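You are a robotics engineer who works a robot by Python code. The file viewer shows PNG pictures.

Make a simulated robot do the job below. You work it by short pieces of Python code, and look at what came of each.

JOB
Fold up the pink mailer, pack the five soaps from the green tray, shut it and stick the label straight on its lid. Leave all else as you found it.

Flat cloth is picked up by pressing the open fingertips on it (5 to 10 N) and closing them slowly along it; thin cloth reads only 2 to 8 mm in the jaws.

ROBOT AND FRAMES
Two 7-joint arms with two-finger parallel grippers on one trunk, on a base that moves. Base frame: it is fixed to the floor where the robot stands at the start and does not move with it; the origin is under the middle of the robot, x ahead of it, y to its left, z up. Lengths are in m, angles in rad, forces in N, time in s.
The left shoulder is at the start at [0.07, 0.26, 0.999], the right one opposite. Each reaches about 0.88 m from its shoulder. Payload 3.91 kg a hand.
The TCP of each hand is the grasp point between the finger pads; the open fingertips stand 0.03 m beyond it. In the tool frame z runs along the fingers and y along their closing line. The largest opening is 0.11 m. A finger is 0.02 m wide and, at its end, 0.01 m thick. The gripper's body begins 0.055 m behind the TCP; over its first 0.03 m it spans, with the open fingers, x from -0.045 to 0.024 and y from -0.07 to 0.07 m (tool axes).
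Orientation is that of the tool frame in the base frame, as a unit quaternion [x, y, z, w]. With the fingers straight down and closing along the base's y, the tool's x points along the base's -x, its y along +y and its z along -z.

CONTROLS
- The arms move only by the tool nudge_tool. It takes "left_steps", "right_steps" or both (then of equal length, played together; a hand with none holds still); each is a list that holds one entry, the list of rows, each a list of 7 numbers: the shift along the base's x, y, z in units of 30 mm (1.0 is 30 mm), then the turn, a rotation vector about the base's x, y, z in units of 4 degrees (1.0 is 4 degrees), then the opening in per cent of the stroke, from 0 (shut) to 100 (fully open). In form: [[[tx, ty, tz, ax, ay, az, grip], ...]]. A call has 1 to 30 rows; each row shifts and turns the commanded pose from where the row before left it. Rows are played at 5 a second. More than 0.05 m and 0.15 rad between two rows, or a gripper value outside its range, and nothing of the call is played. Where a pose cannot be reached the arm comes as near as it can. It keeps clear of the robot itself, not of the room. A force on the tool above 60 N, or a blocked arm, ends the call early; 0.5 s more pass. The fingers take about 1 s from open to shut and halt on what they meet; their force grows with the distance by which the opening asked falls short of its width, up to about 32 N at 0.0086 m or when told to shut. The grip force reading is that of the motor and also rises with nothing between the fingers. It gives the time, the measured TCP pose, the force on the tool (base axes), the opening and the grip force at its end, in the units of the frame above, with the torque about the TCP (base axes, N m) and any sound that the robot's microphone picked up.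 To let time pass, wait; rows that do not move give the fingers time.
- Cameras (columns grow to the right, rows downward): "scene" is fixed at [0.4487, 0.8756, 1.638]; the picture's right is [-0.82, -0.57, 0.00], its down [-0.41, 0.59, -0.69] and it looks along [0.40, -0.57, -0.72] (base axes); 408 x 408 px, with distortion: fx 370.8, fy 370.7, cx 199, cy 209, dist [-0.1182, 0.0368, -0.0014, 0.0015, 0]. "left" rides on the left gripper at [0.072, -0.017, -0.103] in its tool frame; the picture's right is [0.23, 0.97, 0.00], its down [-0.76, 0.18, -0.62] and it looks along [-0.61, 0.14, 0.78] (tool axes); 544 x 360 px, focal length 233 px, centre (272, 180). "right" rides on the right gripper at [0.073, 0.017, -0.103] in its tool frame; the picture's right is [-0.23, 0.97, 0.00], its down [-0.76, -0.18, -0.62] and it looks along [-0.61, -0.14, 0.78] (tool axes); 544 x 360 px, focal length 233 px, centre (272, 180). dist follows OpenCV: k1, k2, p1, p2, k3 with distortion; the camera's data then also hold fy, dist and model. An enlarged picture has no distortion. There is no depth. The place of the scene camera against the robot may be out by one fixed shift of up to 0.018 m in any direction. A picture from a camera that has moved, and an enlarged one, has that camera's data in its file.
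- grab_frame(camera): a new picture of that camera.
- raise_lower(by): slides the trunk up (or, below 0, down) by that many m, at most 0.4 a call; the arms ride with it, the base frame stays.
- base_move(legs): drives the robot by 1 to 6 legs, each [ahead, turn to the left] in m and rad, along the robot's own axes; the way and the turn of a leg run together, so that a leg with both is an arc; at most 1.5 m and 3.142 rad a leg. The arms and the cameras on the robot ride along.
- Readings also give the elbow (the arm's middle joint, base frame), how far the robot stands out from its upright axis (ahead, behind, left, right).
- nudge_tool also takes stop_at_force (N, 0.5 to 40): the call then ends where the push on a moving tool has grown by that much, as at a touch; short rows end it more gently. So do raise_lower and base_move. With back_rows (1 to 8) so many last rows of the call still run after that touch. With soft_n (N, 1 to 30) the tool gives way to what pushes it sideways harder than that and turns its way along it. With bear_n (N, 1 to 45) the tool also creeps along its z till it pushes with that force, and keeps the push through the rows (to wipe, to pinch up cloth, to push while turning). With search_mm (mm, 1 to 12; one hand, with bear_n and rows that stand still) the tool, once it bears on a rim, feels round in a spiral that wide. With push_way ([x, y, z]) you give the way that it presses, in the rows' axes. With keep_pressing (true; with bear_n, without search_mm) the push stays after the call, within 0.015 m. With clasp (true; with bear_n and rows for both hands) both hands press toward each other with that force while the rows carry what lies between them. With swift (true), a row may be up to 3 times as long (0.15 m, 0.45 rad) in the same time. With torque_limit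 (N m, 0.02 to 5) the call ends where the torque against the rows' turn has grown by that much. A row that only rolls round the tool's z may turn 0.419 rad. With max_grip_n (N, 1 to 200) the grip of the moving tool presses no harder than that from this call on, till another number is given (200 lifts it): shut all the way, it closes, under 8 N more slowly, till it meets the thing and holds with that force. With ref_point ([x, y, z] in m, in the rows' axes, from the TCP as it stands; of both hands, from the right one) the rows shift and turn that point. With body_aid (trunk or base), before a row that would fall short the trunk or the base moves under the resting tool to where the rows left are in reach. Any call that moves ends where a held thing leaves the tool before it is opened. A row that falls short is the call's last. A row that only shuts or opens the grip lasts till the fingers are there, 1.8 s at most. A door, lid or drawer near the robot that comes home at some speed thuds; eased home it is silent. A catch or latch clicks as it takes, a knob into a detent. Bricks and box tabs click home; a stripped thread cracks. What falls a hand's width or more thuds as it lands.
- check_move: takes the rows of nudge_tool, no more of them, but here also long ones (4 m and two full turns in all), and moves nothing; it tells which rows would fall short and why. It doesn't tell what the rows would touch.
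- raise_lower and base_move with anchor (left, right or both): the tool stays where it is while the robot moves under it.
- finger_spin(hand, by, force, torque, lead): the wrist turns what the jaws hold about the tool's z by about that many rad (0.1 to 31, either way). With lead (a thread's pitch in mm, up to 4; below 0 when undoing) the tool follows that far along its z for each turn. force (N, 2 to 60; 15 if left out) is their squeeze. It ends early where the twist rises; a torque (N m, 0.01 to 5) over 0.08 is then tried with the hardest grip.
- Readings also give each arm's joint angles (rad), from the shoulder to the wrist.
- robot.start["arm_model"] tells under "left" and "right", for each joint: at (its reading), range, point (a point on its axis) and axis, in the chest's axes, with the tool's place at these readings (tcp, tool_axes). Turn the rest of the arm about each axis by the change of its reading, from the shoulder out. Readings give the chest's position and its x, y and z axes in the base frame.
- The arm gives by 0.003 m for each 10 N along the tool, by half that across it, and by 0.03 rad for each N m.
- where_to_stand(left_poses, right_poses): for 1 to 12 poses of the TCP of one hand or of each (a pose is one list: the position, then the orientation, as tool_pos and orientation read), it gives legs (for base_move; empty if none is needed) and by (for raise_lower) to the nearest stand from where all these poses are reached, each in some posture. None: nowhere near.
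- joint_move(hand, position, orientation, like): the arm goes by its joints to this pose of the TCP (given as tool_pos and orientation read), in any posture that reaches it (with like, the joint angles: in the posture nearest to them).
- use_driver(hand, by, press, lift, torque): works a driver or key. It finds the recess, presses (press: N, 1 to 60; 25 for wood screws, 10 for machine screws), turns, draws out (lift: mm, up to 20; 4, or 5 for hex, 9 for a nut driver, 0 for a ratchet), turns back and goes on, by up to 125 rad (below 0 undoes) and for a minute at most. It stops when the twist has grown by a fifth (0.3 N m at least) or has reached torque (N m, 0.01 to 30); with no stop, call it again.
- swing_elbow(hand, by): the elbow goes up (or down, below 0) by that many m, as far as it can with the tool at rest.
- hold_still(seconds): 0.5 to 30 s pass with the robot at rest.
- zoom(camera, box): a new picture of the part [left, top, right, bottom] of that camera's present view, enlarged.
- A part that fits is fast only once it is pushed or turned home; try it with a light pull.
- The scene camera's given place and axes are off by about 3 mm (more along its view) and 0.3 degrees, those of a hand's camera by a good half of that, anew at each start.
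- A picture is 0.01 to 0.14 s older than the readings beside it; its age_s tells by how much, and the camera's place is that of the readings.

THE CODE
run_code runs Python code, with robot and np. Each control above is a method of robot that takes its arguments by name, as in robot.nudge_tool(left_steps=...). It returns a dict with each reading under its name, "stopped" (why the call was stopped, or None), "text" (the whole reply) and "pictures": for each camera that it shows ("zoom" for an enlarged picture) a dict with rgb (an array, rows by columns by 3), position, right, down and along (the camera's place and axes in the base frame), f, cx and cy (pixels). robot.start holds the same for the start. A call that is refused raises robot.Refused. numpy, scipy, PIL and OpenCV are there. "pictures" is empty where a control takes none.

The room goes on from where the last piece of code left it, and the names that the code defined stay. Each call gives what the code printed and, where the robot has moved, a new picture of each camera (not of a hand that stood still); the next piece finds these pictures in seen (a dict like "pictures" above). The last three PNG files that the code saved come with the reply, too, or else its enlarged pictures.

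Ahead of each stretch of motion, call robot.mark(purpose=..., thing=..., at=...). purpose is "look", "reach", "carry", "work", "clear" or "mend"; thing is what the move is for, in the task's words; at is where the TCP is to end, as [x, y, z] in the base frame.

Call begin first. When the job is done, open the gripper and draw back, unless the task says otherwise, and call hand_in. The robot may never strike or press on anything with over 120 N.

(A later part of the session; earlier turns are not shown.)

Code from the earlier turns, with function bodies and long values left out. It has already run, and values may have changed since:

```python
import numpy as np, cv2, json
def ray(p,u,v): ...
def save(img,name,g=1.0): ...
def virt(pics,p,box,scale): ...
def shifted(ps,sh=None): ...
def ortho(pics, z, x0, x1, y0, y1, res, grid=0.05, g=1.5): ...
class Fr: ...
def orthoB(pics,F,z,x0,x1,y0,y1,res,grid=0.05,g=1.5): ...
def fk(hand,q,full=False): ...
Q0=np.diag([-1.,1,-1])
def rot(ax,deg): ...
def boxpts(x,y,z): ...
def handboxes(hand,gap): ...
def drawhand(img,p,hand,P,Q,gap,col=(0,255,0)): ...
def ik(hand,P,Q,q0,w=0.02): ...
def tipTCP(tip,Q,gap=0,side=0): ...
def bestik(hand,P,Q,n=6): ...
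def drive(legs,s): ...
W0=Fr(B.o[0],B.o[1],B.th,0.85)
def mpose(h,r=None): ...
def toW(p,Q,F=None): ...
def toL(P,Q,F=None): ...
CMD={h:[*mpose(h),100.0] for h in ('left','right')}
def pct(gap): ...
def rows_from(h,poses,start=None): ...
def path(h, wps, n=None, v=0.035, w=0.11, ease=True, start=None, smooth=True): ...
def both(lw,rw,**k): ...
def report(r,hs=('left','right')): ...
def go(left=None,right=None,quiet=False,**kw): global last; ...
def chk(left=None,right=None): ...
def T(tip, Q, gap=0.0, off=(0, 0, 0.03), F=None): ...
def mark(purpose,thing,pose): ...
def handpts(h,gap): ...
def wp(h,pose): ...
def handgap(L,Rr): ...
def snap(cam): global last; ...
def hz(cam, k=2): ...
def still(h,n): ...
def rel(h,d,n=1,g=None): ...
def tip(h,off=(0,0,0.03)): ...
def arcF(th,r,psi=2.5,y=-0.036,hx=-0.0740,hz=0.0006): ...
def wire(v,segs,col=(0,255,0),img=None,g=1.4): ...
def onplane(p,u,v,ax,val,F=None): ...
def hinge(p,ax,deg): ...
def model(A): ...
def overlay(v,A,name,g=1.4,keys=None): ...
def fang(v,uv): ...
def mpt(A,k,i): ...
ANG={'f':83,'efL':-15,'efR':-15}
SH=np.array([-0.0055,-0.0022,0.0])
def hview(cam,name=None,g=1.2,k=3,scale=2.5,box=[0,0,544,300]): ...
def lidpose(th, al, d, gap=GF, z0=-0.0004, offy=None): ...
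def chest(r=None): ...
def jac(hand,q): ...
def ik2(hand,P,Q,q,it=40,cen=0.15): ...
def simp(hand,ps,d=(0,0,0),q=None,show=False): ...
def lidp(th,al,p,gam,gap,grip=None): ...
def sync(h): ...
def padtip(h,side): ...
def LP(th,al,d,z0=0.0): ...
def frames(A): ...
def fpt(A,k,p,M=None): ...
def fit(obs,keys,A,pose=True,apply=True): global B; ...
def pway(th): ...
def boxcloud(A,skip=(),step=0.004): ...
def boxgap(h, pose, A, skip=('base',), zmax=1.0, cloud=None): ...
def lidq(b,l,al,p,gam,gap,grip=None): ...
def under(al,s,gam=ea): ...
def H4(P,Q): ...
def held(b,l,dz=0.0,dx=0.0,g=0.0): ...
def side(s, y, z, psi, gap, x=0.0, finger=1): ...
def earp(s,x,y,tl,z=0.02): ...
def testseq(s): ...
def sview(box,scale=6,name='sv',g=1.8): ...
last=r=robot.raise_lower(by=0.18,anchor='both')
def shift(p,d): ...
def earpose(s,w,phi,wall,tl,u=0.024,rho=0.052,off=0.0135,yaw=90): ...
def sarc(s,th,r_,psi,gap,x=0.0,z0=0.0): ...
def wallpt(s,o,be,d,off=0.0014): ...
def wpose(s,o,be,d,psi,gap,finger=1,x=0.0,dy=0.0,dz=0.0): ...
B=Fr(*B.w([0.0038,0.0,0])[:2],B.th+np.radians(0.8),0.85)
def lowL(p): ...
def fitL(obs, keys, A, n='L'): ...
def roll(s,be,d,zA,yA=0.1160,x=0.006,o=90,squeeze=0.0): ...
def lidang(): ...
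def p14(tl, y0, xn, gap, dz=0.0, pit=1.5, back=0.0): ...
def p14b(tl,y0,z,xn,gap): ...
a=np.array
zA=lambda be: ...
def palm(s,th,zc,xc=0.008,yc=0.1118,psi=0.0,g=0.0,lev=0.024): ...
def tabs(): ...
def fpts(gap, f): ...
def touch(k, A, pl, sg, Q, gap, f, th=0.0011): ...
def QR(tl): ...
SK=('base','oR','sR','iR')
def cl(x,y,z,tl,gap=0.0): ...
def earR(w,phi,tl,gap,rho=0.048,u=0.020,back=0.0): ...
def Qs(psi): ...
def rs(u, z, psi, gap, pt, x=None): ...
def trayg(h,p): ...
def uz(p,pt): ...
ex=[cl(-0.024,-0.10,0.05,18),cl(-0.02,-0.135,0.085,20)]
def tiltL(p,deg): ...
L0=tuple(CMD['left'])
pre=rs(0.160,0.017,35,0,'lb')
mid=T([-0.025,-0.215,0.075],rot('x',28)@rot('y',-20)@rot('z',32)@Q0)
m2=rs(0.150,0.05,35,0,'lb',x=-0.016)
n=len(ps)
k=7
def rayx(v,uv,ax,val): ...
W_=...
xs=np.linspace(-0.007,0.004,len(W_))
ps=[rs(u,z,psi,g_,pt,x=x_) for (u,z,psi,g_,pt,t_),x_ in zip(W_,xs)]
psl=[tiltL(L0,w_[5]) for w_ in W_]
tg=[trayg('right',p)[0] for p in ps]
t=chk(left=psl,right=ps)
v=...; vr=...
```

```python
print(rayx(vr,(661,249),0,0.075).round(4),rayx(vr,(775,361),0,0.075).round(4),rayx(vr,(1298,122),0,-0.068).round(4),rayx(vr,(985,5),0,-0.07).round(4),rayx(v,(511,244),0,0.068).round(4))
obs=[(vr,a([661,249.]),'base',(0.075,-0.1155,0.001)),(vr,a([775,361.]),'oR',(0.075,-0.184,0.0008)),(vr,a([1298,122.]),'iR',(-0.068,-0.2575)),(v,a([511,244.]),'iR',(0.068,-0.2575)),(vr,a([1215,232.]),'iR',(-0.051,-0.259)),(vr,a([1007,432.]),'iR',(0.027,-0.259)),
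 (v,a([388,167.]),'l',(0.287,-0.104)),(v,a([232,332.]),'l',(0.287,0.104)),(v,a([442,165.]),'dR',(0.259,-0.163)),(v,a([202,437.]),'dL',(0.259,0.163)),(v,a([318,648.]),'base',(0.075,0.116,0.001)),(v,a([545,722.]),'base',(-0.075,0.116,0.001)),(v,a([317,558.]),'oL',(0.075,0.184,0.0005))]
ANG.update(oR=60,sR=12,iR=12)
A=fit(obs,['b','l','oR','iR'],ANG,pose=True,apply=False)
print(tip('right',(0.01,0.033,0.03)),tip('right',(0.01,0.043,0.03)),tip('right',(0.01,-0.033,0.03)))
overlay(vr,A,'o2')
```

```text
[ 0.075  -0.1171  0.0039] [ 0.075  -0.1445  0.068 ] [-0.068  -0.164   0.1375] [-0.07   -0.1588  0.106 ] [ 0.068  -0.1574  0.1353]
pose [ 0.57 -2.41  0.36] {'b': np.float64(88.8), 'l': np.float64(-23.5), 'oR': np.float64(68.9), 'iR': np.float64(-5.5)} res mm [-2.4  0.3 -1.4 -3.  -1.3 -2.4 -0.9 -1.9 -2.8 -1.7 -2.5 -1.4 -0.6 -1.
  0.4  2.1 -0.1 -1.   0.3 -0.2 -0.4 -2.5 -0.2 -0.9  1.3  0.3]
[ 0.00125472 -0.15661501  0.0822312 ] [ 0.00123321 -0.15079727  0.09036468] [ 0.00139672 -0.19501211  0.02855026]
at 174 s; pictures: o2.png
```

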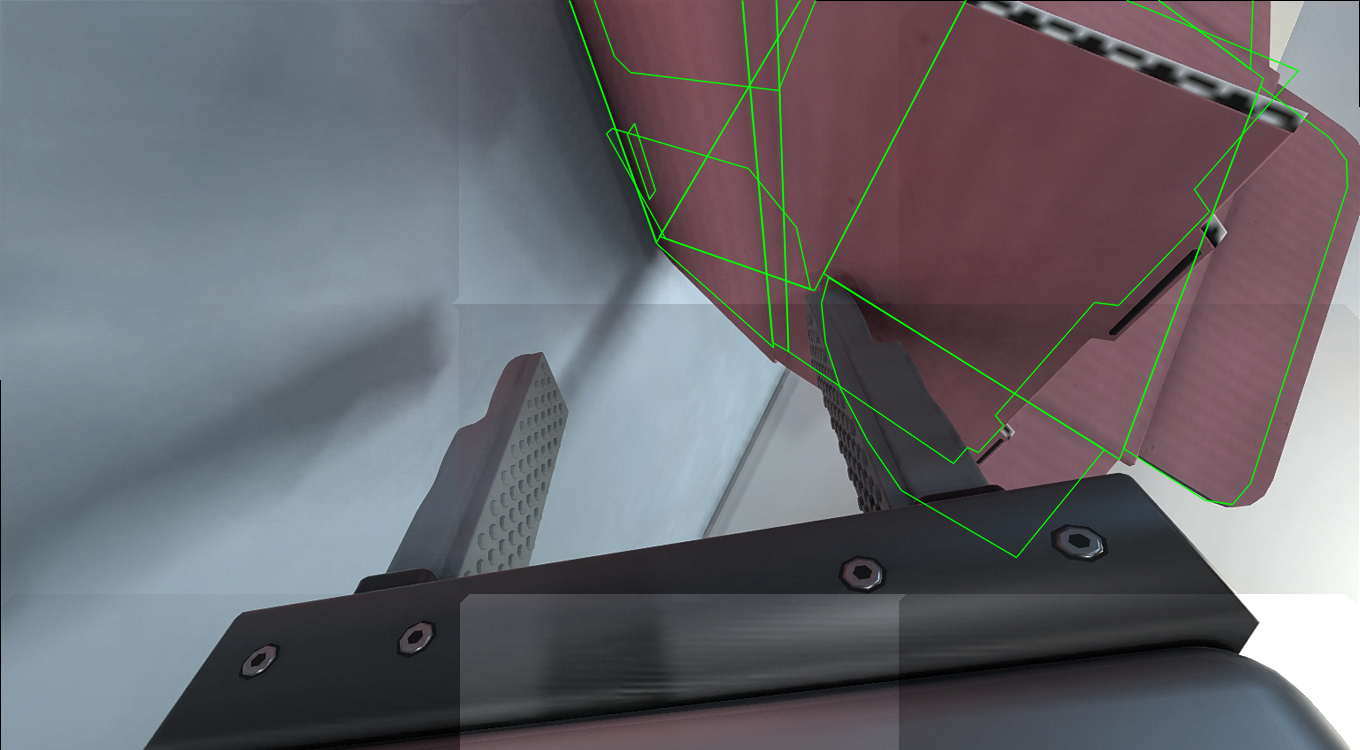

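```python
XT=0.006
def lead(o,be,d,psi,gap):
    A=dict(ANG,oR=o,sR=be/2,iR=be/2)
    return touch('iR',A,(XT+0.008,-(0.191+d)),-1,Qs(psi),gap,1)
def rollR(be,d,zA,uA=0.003,sq=0.0):
    y,z=wallpt(-1,90,be,d);u=y-0.115
    psi=np.degrees(np.arctan2(z-zA,uA-u));gap=np.hypot(z-zA,uA-u)-sq
    return rs(uA,zA,psi,gap,'tp'),psi,gap
wps=[lead(76,8,0.036,55,0.066),lead(86,12,0.048,55,0.066),lead(89,24,0.049,55,0.065),lead(89,38,0.047,54,0.062)]+[rollR(be,0.043,zA(be))[0] for be in (52,66,80,95)]
for p in wps: print(uz(p,'lb'),uz(p,'lp'),uz(p,'tp'),round(p[2]*0.0011,4),boxgap('right',p,dict(ANG,efR=90,ebR=90),skip=SK+('efR','ebR')),trayg('right',p)[0],round(handgap(tuple(CMD['left']),p),3))
ps=path('right',wps,v=0.014,w=0.06)
print(len(ps),simp('right',ps)[:2])
t=chk(right=ps)
if t.startswith('every'):
    mark('work','right side wall of the pink mailer',ps[-1])
    r=go(right=ps)
    print(tip('right',(0.01,-last['right_finger_gap']/2,0.03)),tip('right',(0.01,last['right_finger_gap']/2,0.03)),r['left_wrist_force'])
    vr=hview('right','r1');v=sview([140,60,320,250],5,'s1')
```

```text
(np.float64(0.0228), np.float64(0.1102)) (np.float64(0.0285), np.float64(0.102)) (np.float64(0.0664), np.float64(0.048)) 0.066 (65, 0) 34 0.199
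(np.float64(-0.0013), np.float64(0.126)) (np.float64(0.0044), np.float64(0.1178)) (np.float64(0.0423), np.float64(0.0637)) 0.066 (69, 0) 57 0.176
(np.float64(-0.0197), np.float64(0.1254)) (np.float64(-0.014), np.float64(0.1172)) (np.float64(0.0233), np.float64(0.0639)) 0.065 (61, 4) 71 0.158
(np.float64(-0.0313), np.float64(0.1185)) (np.float64(-0.0254), np.float64(0.1104)) (np.float64(0.011), np.float64(0.0603)) 0.062 (58, 4) 79 0.146
(np.float64(-0.0428), np.float64(0.1108)) (np.float64(-0.0361), np.float64(0.1034)) (np.float64(0.003), np.float64(0.0597)) 0.0586 (55, 4) 97 0.134
(np.float64(-0.0503), np.float64(0.1004)) (np.float64(-0.0425), np.float64(0.0941)) (np.float64(0.003), np.float64(0.0572)) 0.0586 (55, 4) 116 0.126
(np.float64(-0.0552), np.float64(0.0887)) (np.float64(-0.0466), np.float64(0.0837)) (np.float64(0.003), np.float64(0.0547)) 0.0574 (55, 4) 134 0.121
(np.float64(-0.0574), np.float64(0.0756)) (np.float64(-0.0481), np.float64(0.0719)) (np.float64(0.003), np.float64(0.0517)) 0.055 (54, 4) 150 0.12
18 (np.float64(0.0), np.float64(0.561))
every row is in reach
R tcp [-0.0037 -0.1039  0.0911] err mm [-1.7 -0.2  0.9] rot err [-0.6 -0.   0.2] F [-0.8 -4.1  4.8] T [-0.08 -0.02 -0.01] gap 0.0558 0.6 q [ 0.76  0.59 -1.56  1.95 -0.29 -1.06  2.1 ]
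   None ['t: 177.6', "right joints allow a turn about the tool's z of: [2.443, -5.934]", 'stops so far: 1, the hardest at 62 N']
[ 0.00433198 -0.11898383  0.05253215] [ 0.00417659 -0.06689305  0.07253632] [-2.7, 6.3, 16.1]
at 178 s; pictures: scene, right, r1.png, s1.png
```

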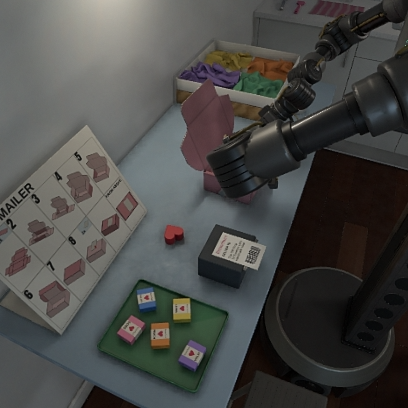

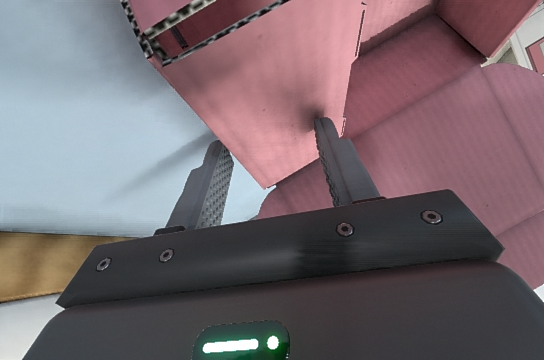

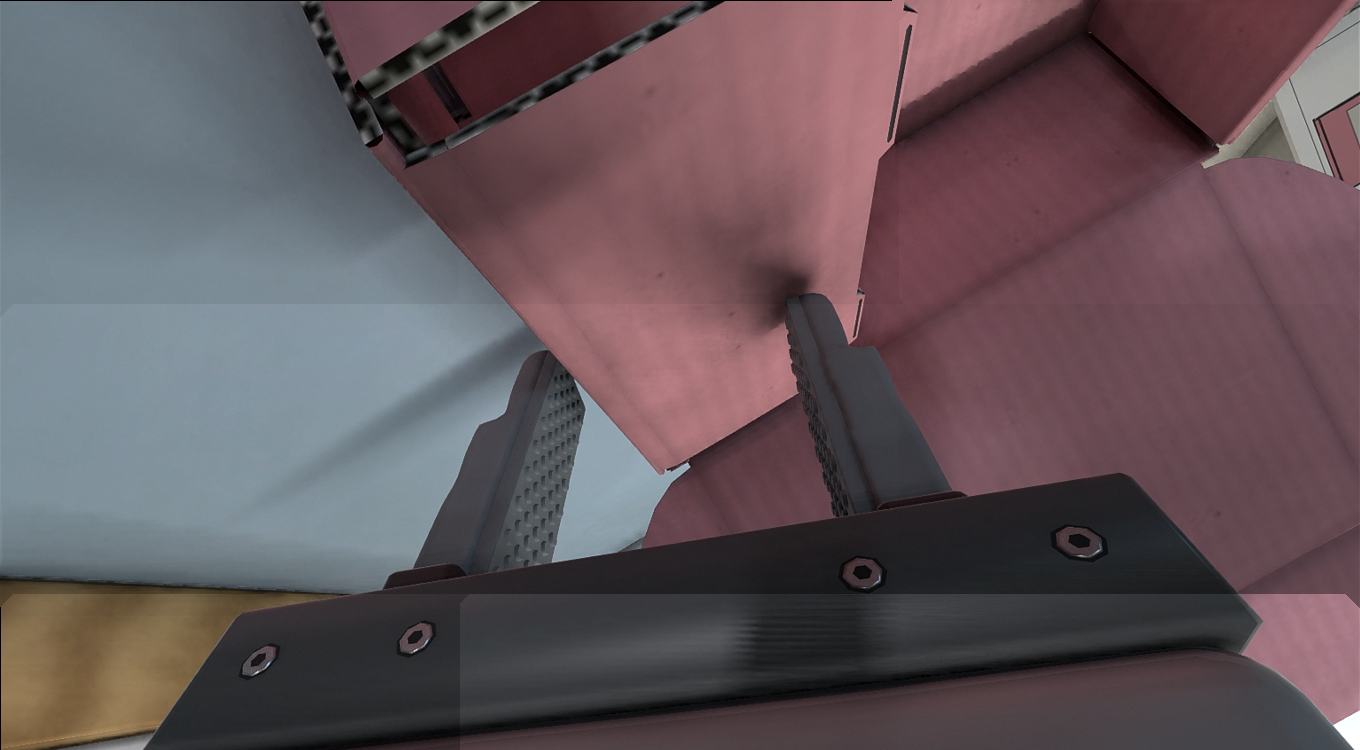

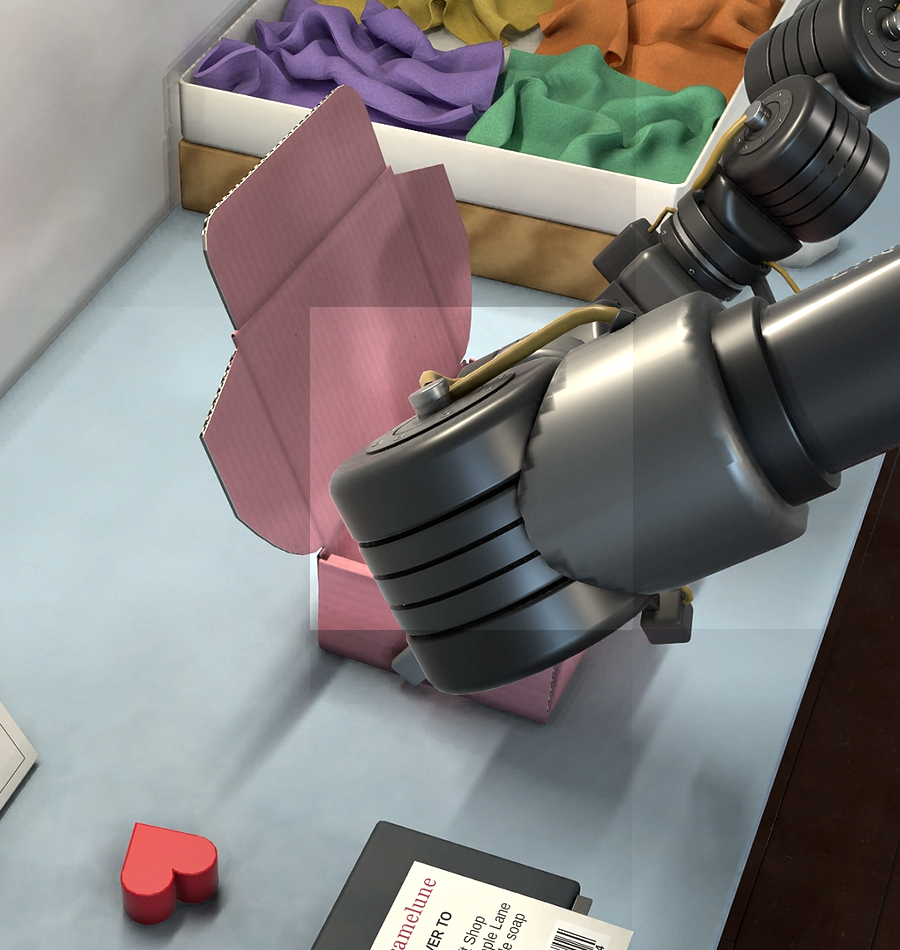

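```python
vz=hview('right','-',scale=8,box=[110,0,260,90])
save(vz['rgb'],'r2',2.2)
ANG.update(oR=90,sR=40,iR=55,efR=90,ebR=90,l=-23)
obs=[(vr,a([368,146.]),'oR',(-0.075,-0.184,0.0012)),(vr,a([663,471.]),'oR',(0.075,-0.184,0.0008)),(vr,a([409,163.]),'iR',(-0.071,-0.191,0.0012)),(vr,a([368,88.]),'f',(-0.143,-0.112)),(vr,a([910,10.]),'iR',(-0.05,-0.2605)),(vr,a([861,293.]),'iR',(0.028,-0.2605)),(vr,a([1092,33.]),'iL',(0.068,0.2575,0.0008)),(vr,a([1218,148.]),'iL',(0.071,0.191,0.0008))]
A=fit(obs,['f','oR','sR','iR'],ANG,pose=True,apply=False)
overlay(vz,A,'o2',g=2.2,keys=['efR','ebR','oR','sR','iR','f'])
```

```text
pose [ 1.06 -0.13  0.65] {'f': np.float64(84.8), 'oR': np.float64(89.0), 'sR': np.float64(67.4), 'iR': np.float64(23.0)} res mm [ 0.7 -1.2 -1.7 -0.8  3.8 -1.8  0.4 -0.3 -1.6  2.2 -1.4  0.8 -3.2 -3.1
 -0.7 -2.6]
at 178 s; pictures: r2.png, o2.png
```

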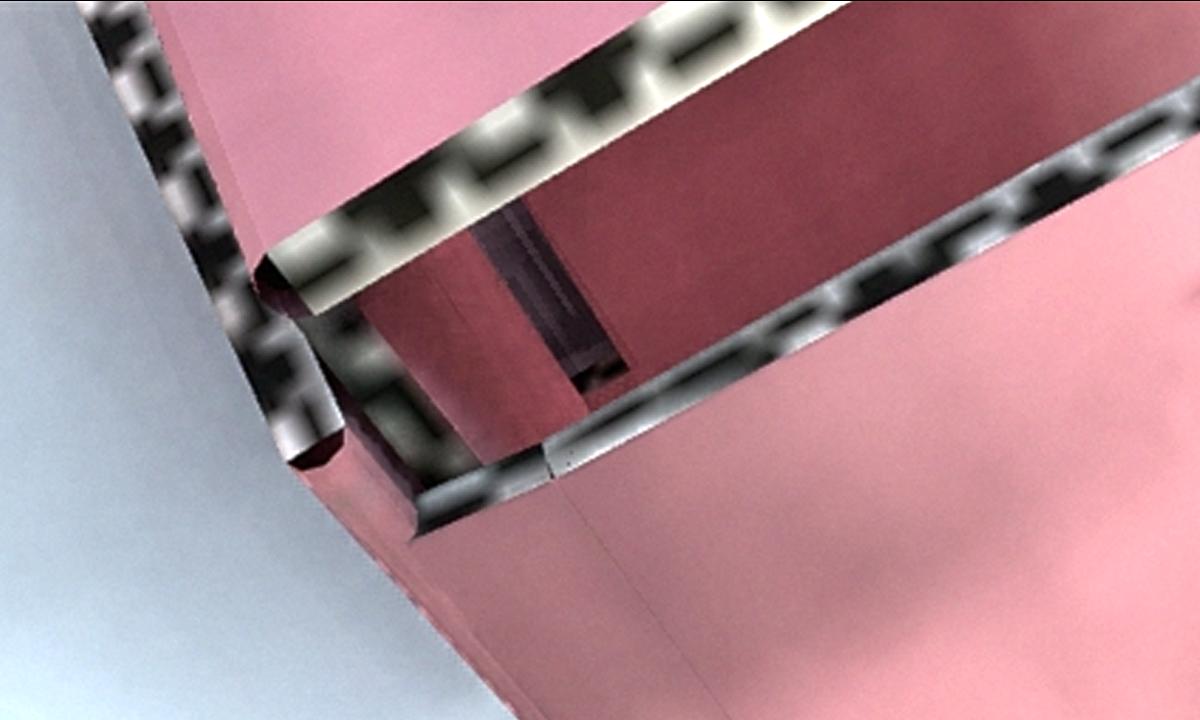

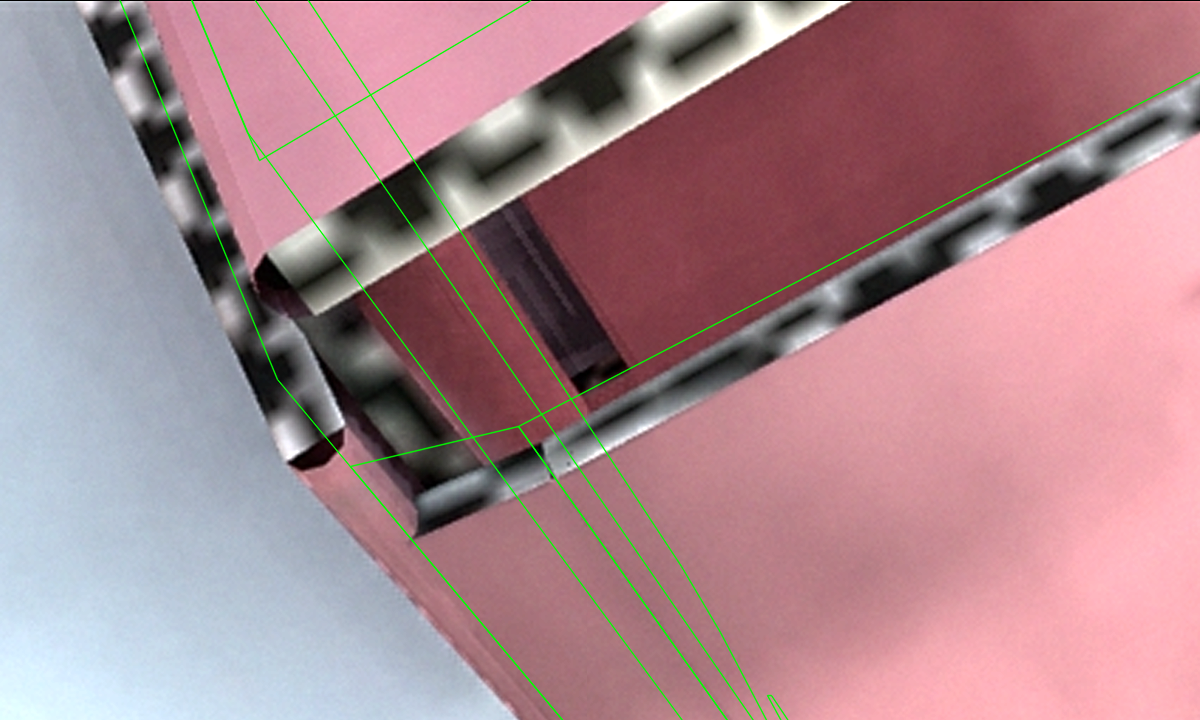

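```python
wps=[]
for be,z_ in ((106,0.049),(117,0.0455),(128,0.041),(139,0.036),(150,0.032)):
    p,psi,gap=rollR(be,0.043,z_,sq=0.0015);wps.append(p);print(be,round(psi,1),round(gap,4))
wps+=[rs(0.003,0.031,1.5,0.0235,'tp'),rs(0.003,0.0315,0.5,0.0165,'tp'),rs(0.0022,0.032,0,0.010,'tp'),rs(0.0,0.032,0,0.004,'tp')]
ps=path('right',wps,n=14,ease=False);ps+=[ps[-1]]*4
print(simp('right',ps)[:2],round(min(handgap(tuple(CMD['left']),p) for p in ps),3),[boxgap('right',p,ANG,skip=SK+('efR','ebR'))[0] for p in ps[::3]])
t=chk(right=ps)
if t.startswith('every'):
    mark('work','right side wall of the pink mailer',ps[-1])
    r=go(right=ps)
    print(tip('right',(0.01,-last['right_finger_gap']/2,0.03)),tip('right',(0.01,last['right_finger_gap']/2,0.03)),r['left_wrist_force'])
    vr=hview('right','r1');v=sview([140,60,320,250],5,'s1')
```

```text
106 15.8 0.0508
117 11.1 0.0473
128 8.0 0.043
139 6.5 0.0376
150 4.9 0.0311
(np.float64(0.0), np.float64(0.572)) 0.102 [54, 53, 48, 39, 39, 39]
every row is in reach
R tcp [-0.0031 -0.1103  0.0656] err mm [-1.2  2.7  3. ] rot err [ 0.8 -0.   0.3] F [0.1 2.3 4.9] T [0.68 0.18 0.12] gap 0.0184 26.2 q [ 0.63  0.4  -1.29  1.81 -0.92 -1.37  2.26]
   None ['t: 181.3', "right joints allow a turn about the tool's z of: [3.491, -6.283]", 'stops so far: 1, the hardest at 62 N']
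[ 0.00491651 -0.1190149   0.03487398] [ 0.00481974 -0.10061693  0.03513011] [-0.6, 1.2, 7.9]
at 181 s; pictures: scene, right, r1.png, s1.png
```

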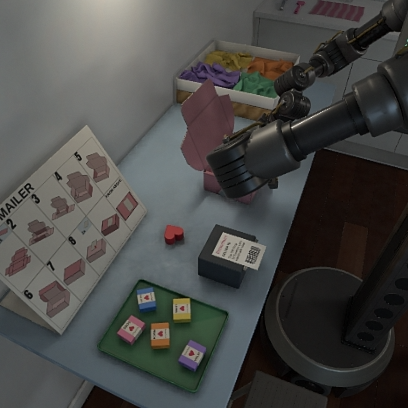

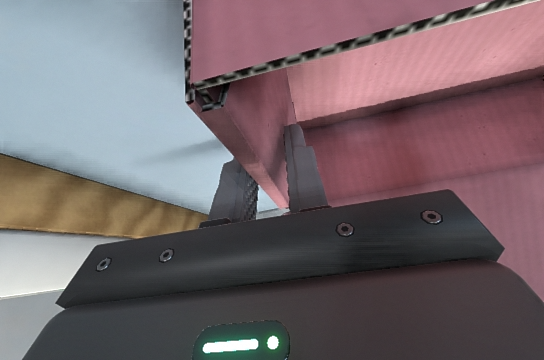

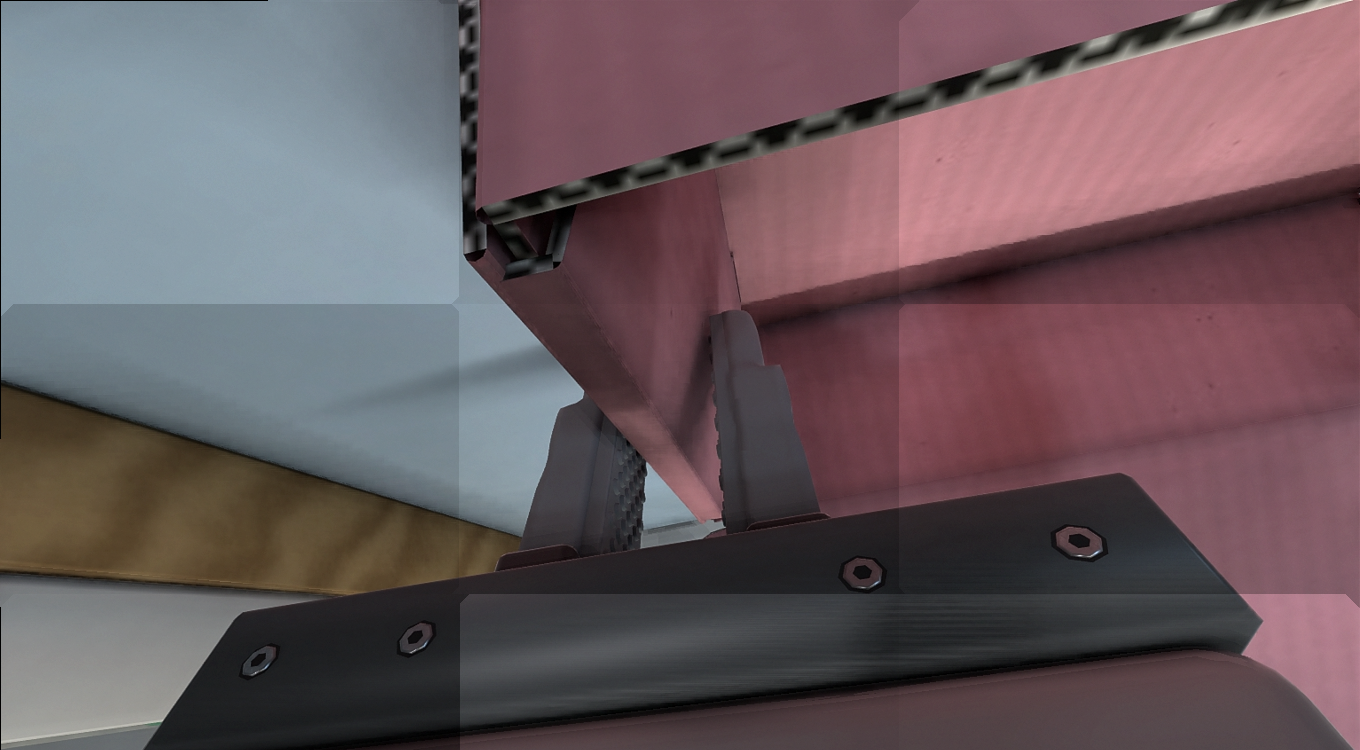

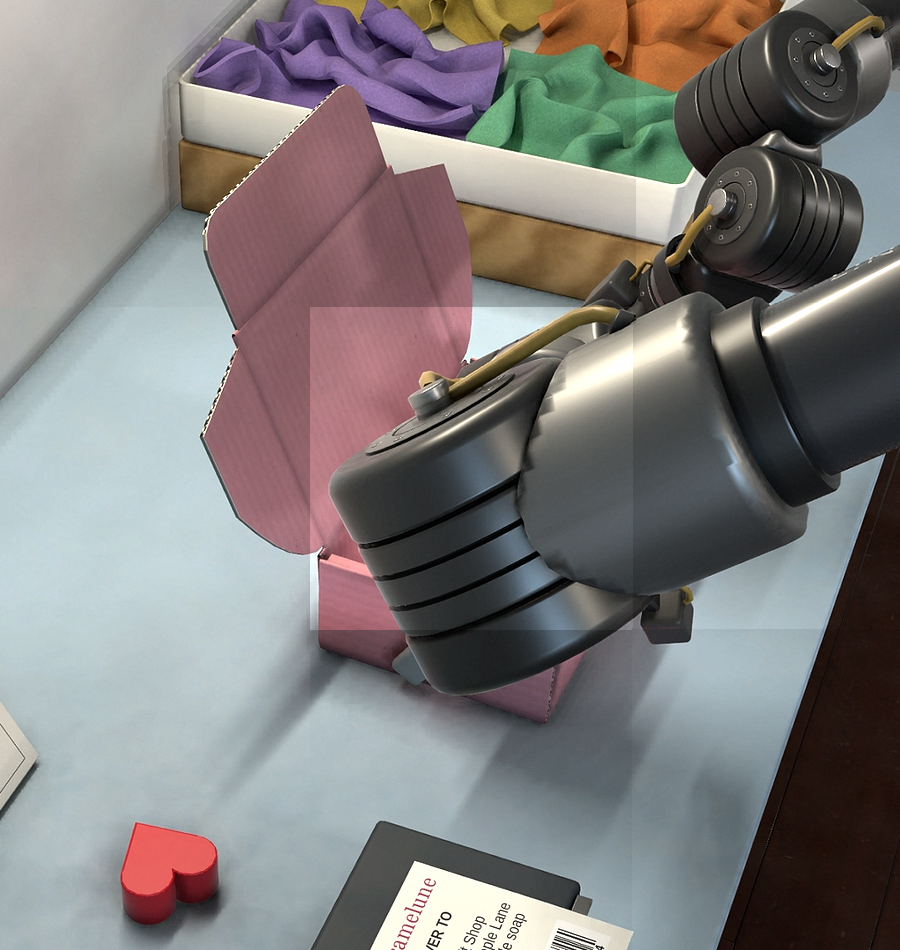

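```python
vz=hview('right','-',scale=8,box=[170,50,330,160]);save(vz['rgb'],'r2',2.0)
r=robot.hold_still(seconds=0.5);last=r;report(r)
print(B.l(vz['position']))
for uv,x in (((474,256),-0.075),((503,276),-0.071),((557,264),-0.071),((573,208),-0.0705),((733,257),0.028)): print(rayx(vr,uv,0,x).round(4))
```

```text
L tcp [-0.003   0.1112  0.0355] err mm [ 0.7  1.6 -0.7] rot err [-0.1 -0.1  0.2] F [1.3 2.  7.9] T [-0.03  0.54 -0.11] gap 0.009 17.2 q [ 0.97  0.37 -1.82  1.71 -0.76 -1.11  2.49]
R tcp [-0.0031 -0.1102  0.0657] err mm [-1.1  2.8  3.1] rot err [ 0.8 -0.   0.4] F [-0.3  2.2  5. ] T [0.64 0.03 0.07] gap 0.0183 25.7 q [ 0.63  0.4  -1.28  1.81 -0.93 -1.37  2.26]
   None ['t: 181.8', 'stops so far: 1, the hardest at 62 N']
[-0.12018169 -0.09320192  0.113473  ]
[-0.075  -0.1173  0.0733]
[-0.071  -0.1162  0.0732]
[-0.071  -0.1101  0.0734]
[-0.0705 -0.108   0.0662]
[ 0.028  -0.0898  0.0052]
at 182 s; pictures: scene, r2.png
```

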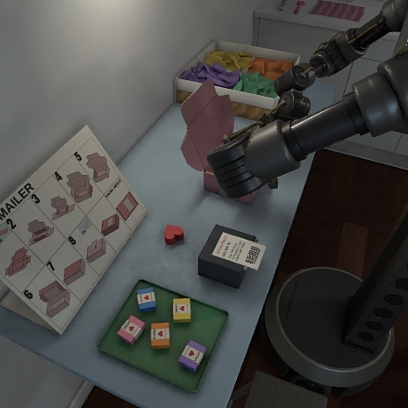

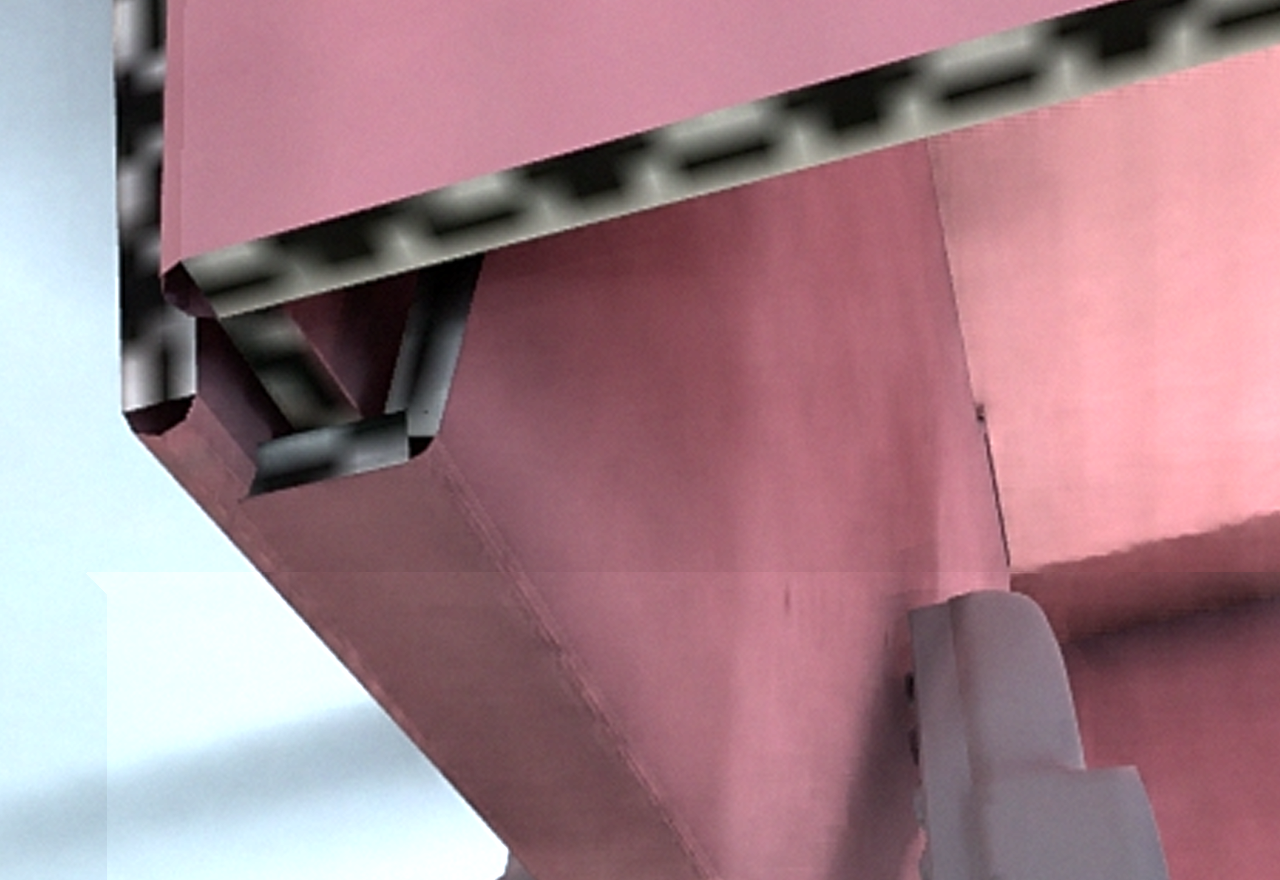

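```python
wps=[rs(0.0035,0.032,0,0.018,'tp'),rs(0.004,0.029,0,0.025,'tp'),rs(0.004,0.023,0,0.028,'tp'),rs(0.004,0.017,0,0.030,'tp'),rs(0.004,0.0125,0,0.031,'tp'),rs(0.004,0.013,0,0.028,'tp'),rs(0.004,0.0145,0,0.023,'tp'),rs(0.0035,0.0155,0,0.018,'tp'),rs(0.003,0.016,0,0.013,'tp'),rs(0.002,0.016,0,0.008,'tp'),rs(0.0,0.016,0,0.003,'tp')]
ps=wps+[wps[-1]]*4
print(simp('right',ps)[:2],[boxgap('right',p,ANG,skip=SK+('efR','ebR'))[0] for p in ps[::3]])
t=chk(right=ps)
if t.startswith('every'):
    mark('work','right side wall of the pink mailer',ps[-1])
    r=go(right=ps)
    print(tip('right',(0.01,-last['right_finger_gap']/2,0.03)),tip('right',(0.01,last['right_finger_gap']/2,0.03)),tip('right',(0.024,0,-0.055)),r['left_wrist_force'])
    vz=hview('right','r1')
```

```text
(np.float64(0.0), np.float64(0.615)) [39, 29, 27, 28, 28]
every row is in reach
R tcp [-0.0038 -0.1137  0.0479] err mm [-1.9 -0.2  1.3] rot err [-0.5  0.2  0.4] F [ 0.7 -4.9  0.4] T [ 0.08  0.09 -0.01] gap 0.0088 22.0 q [ 0.69  0.4  -1.42  1.76 -0.81 -1.33  2.25]
   None ['t: 185.2', "right joints allow a turn about the tool's z of: [3.491, -6.283]", 'stops so far: 1, the hardest at 62 N']
[ 0.0040676  -0.11834765  0.01730729] [ 0.00400964 -0.10954821  0.01722644] [-0.05377425 -0.11374197  0.08113101] [-1.2, 6.2, 11.2]
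at 185 s; pictures: scene, right, r1.png
```

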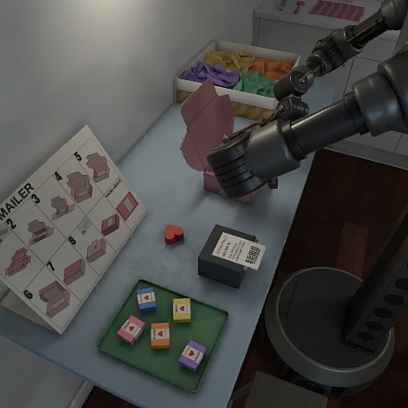

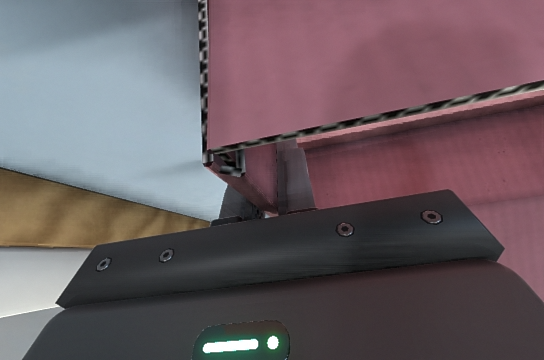

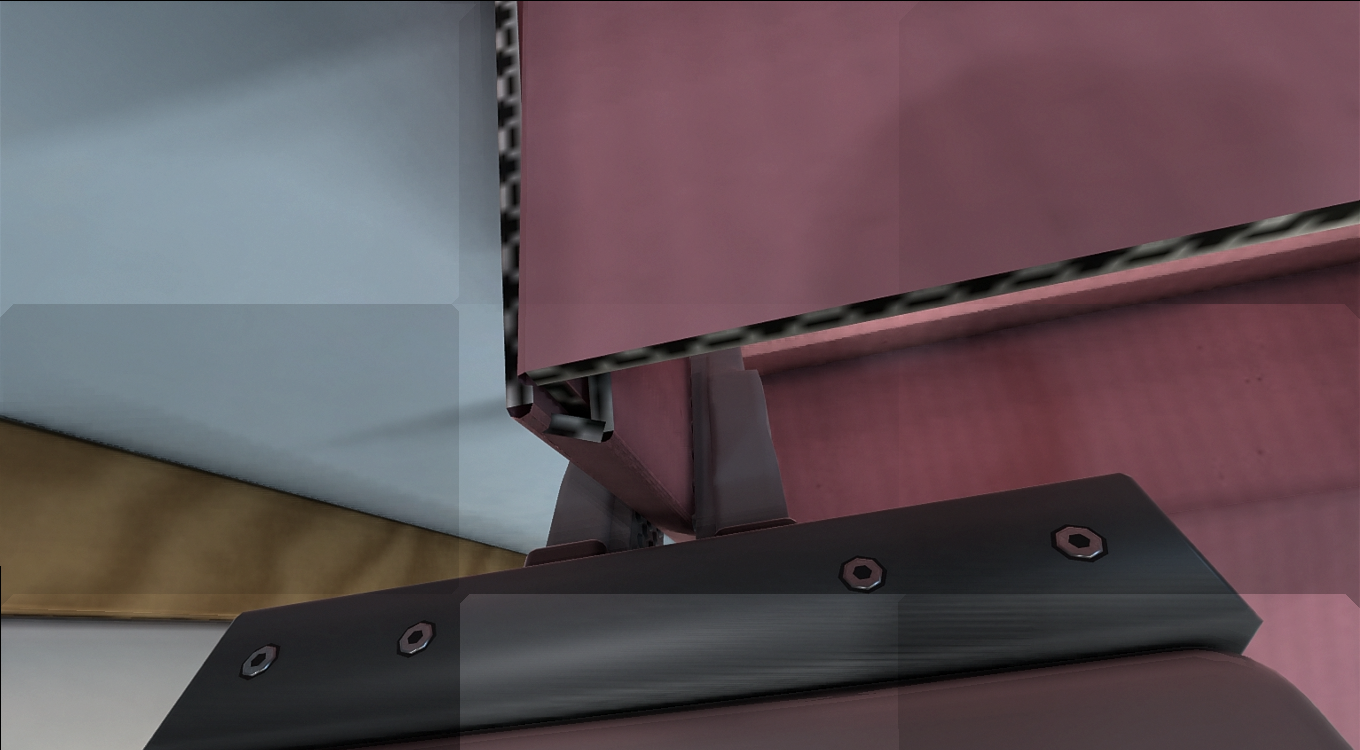

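```python
gs=pct(0.0078)
ps=rel('right',(0,-0.0005,0),n=1,g=gs);ps+=[(ps[-1][0]+np.array([0,0,-0.002*(i+1)]),ps[-1][1],gs) for i in range(4)]
mark('work','right side wall of the pink mailer',shift(ps[-1],(0,0,-0.003)))
r=go(right=ps)
print(tip('right',(0.024,0,-0.055)))
r=go(right=still('right',8),bear_n=36,push_way=[0,0,-1])
print(tip('right',(0.01,-last['right_finger_gap']/2,0.03)),tip('right',(0.01,last['right_finger_gap']/2,0.03)),tip('right',(0.024,0,-0.055)),r['left_wrist_force'])
vz=hview('right','-',scale=8,box=[170,120,330,230]);save(vz['rgb'],'r2',2.0)
```

```text
R tcp [-0.0045 -0.1132  0.0463] err mm [-2.6  0.8  7.7] rot err [-0.4  0.2  0.3] F [-0.7 -4.2 21.6] T [ 0.04 -0.02  0.  ] gap 0.0088 21.9 q [ 0.7   0.41 -1.44  1.75 -0.79 -1.32  2.25]
   None ['t: 186.5', "right joints allow a turn about the tool's z of: [3.316, -6.283]", 'stops so far: 1, the hardest at 62 N']
[-0.05451399 -0.1132454   0.07952204]
R tcp [-0.005  -0.1117  0.0352] err mm [-3.1  2.3 -3.4] rot err [-0.3  1.5  0.3] F [-4.6 -2.8 35.7] T [-0.11  1.37  0.01] gap 0.0097 7.4 q [ 0.7   0.41 -1.46  1.72 -0.76 -1.28  2.24]
   None ['t: 188.3', "right joints allow a turn about the tool's z of: [3.316, -6.283]", 'heard: click, click', 'stops so far: 1, the hardest at 62 N']
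[ 0.00214715 -0.1166861   0.00442124] [ 0.00209547 -0.10698635  0.00437272] [-0.0542361  -0.11181058  0.06954943] [4.2, 3.0, 7.1]
at 188 s; pictures: scene, right, r2.png
```

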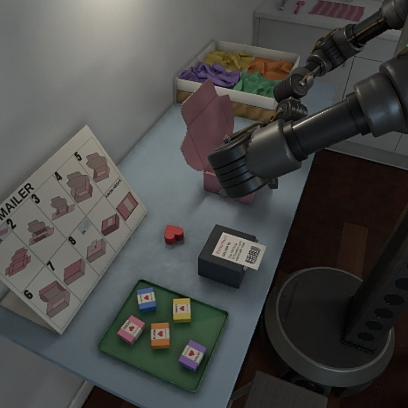

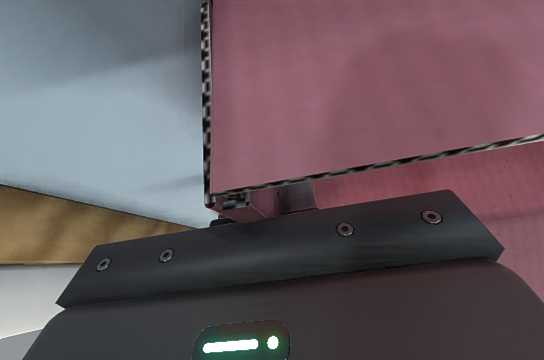

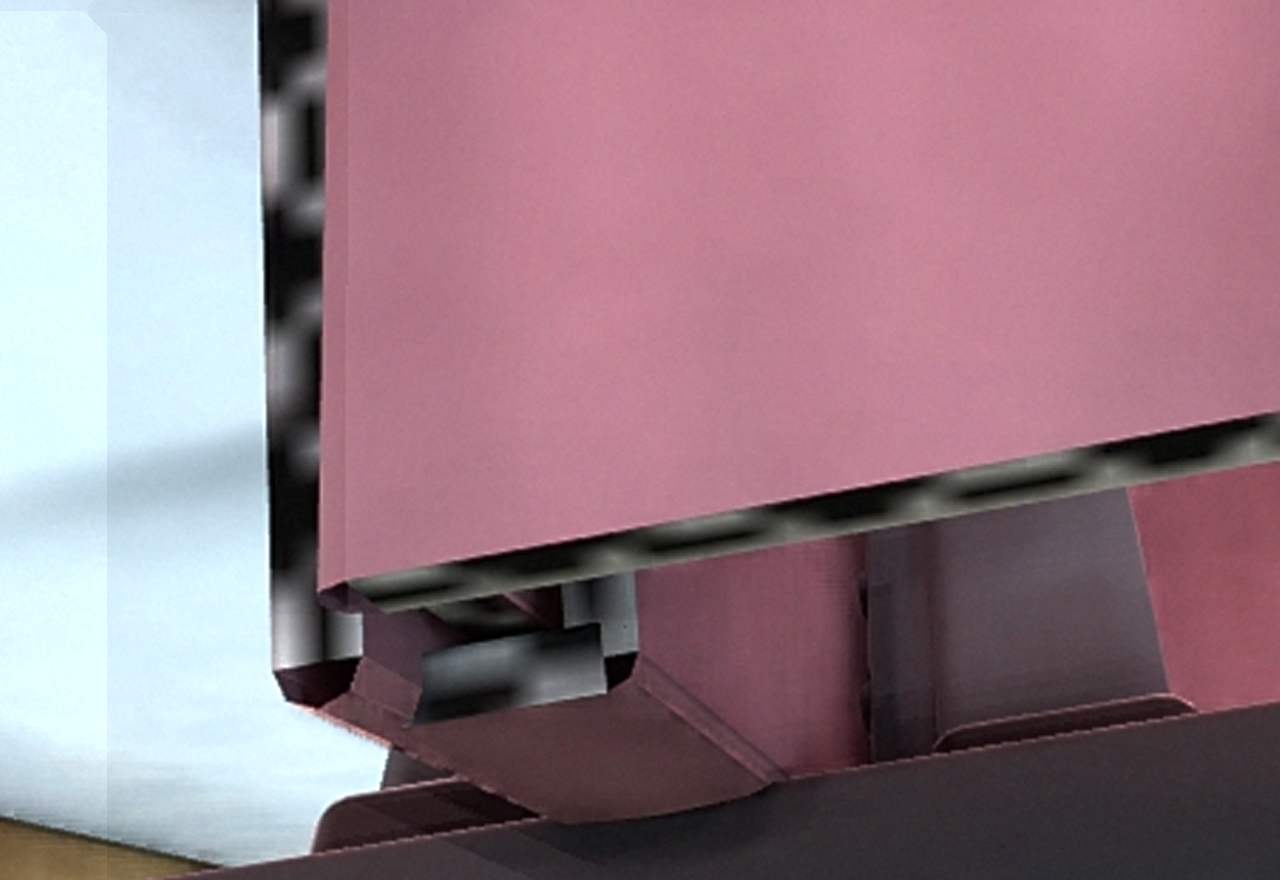

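```python
vt=sview([95,272,235,395],6,'-');save(cv2.resize(vt['rgb'],None,fx=1.5,fy=1.5,interpolation=cv2.INTER_CUBIC),'t1',1.7)
print(W0.l(vt['position']),SH)
img=orthoB([vt],W0,0.028,-0.14,0.16,0.42,0.72,0.0003,grid=0.05,g=1.7);save(img,'t2')
```

```text
[-0.20702505  0.87680036  0.788     ] [-0.0055 -0.0022  0.    ]
at 188 s; pictures: t1.png, t2.png
```

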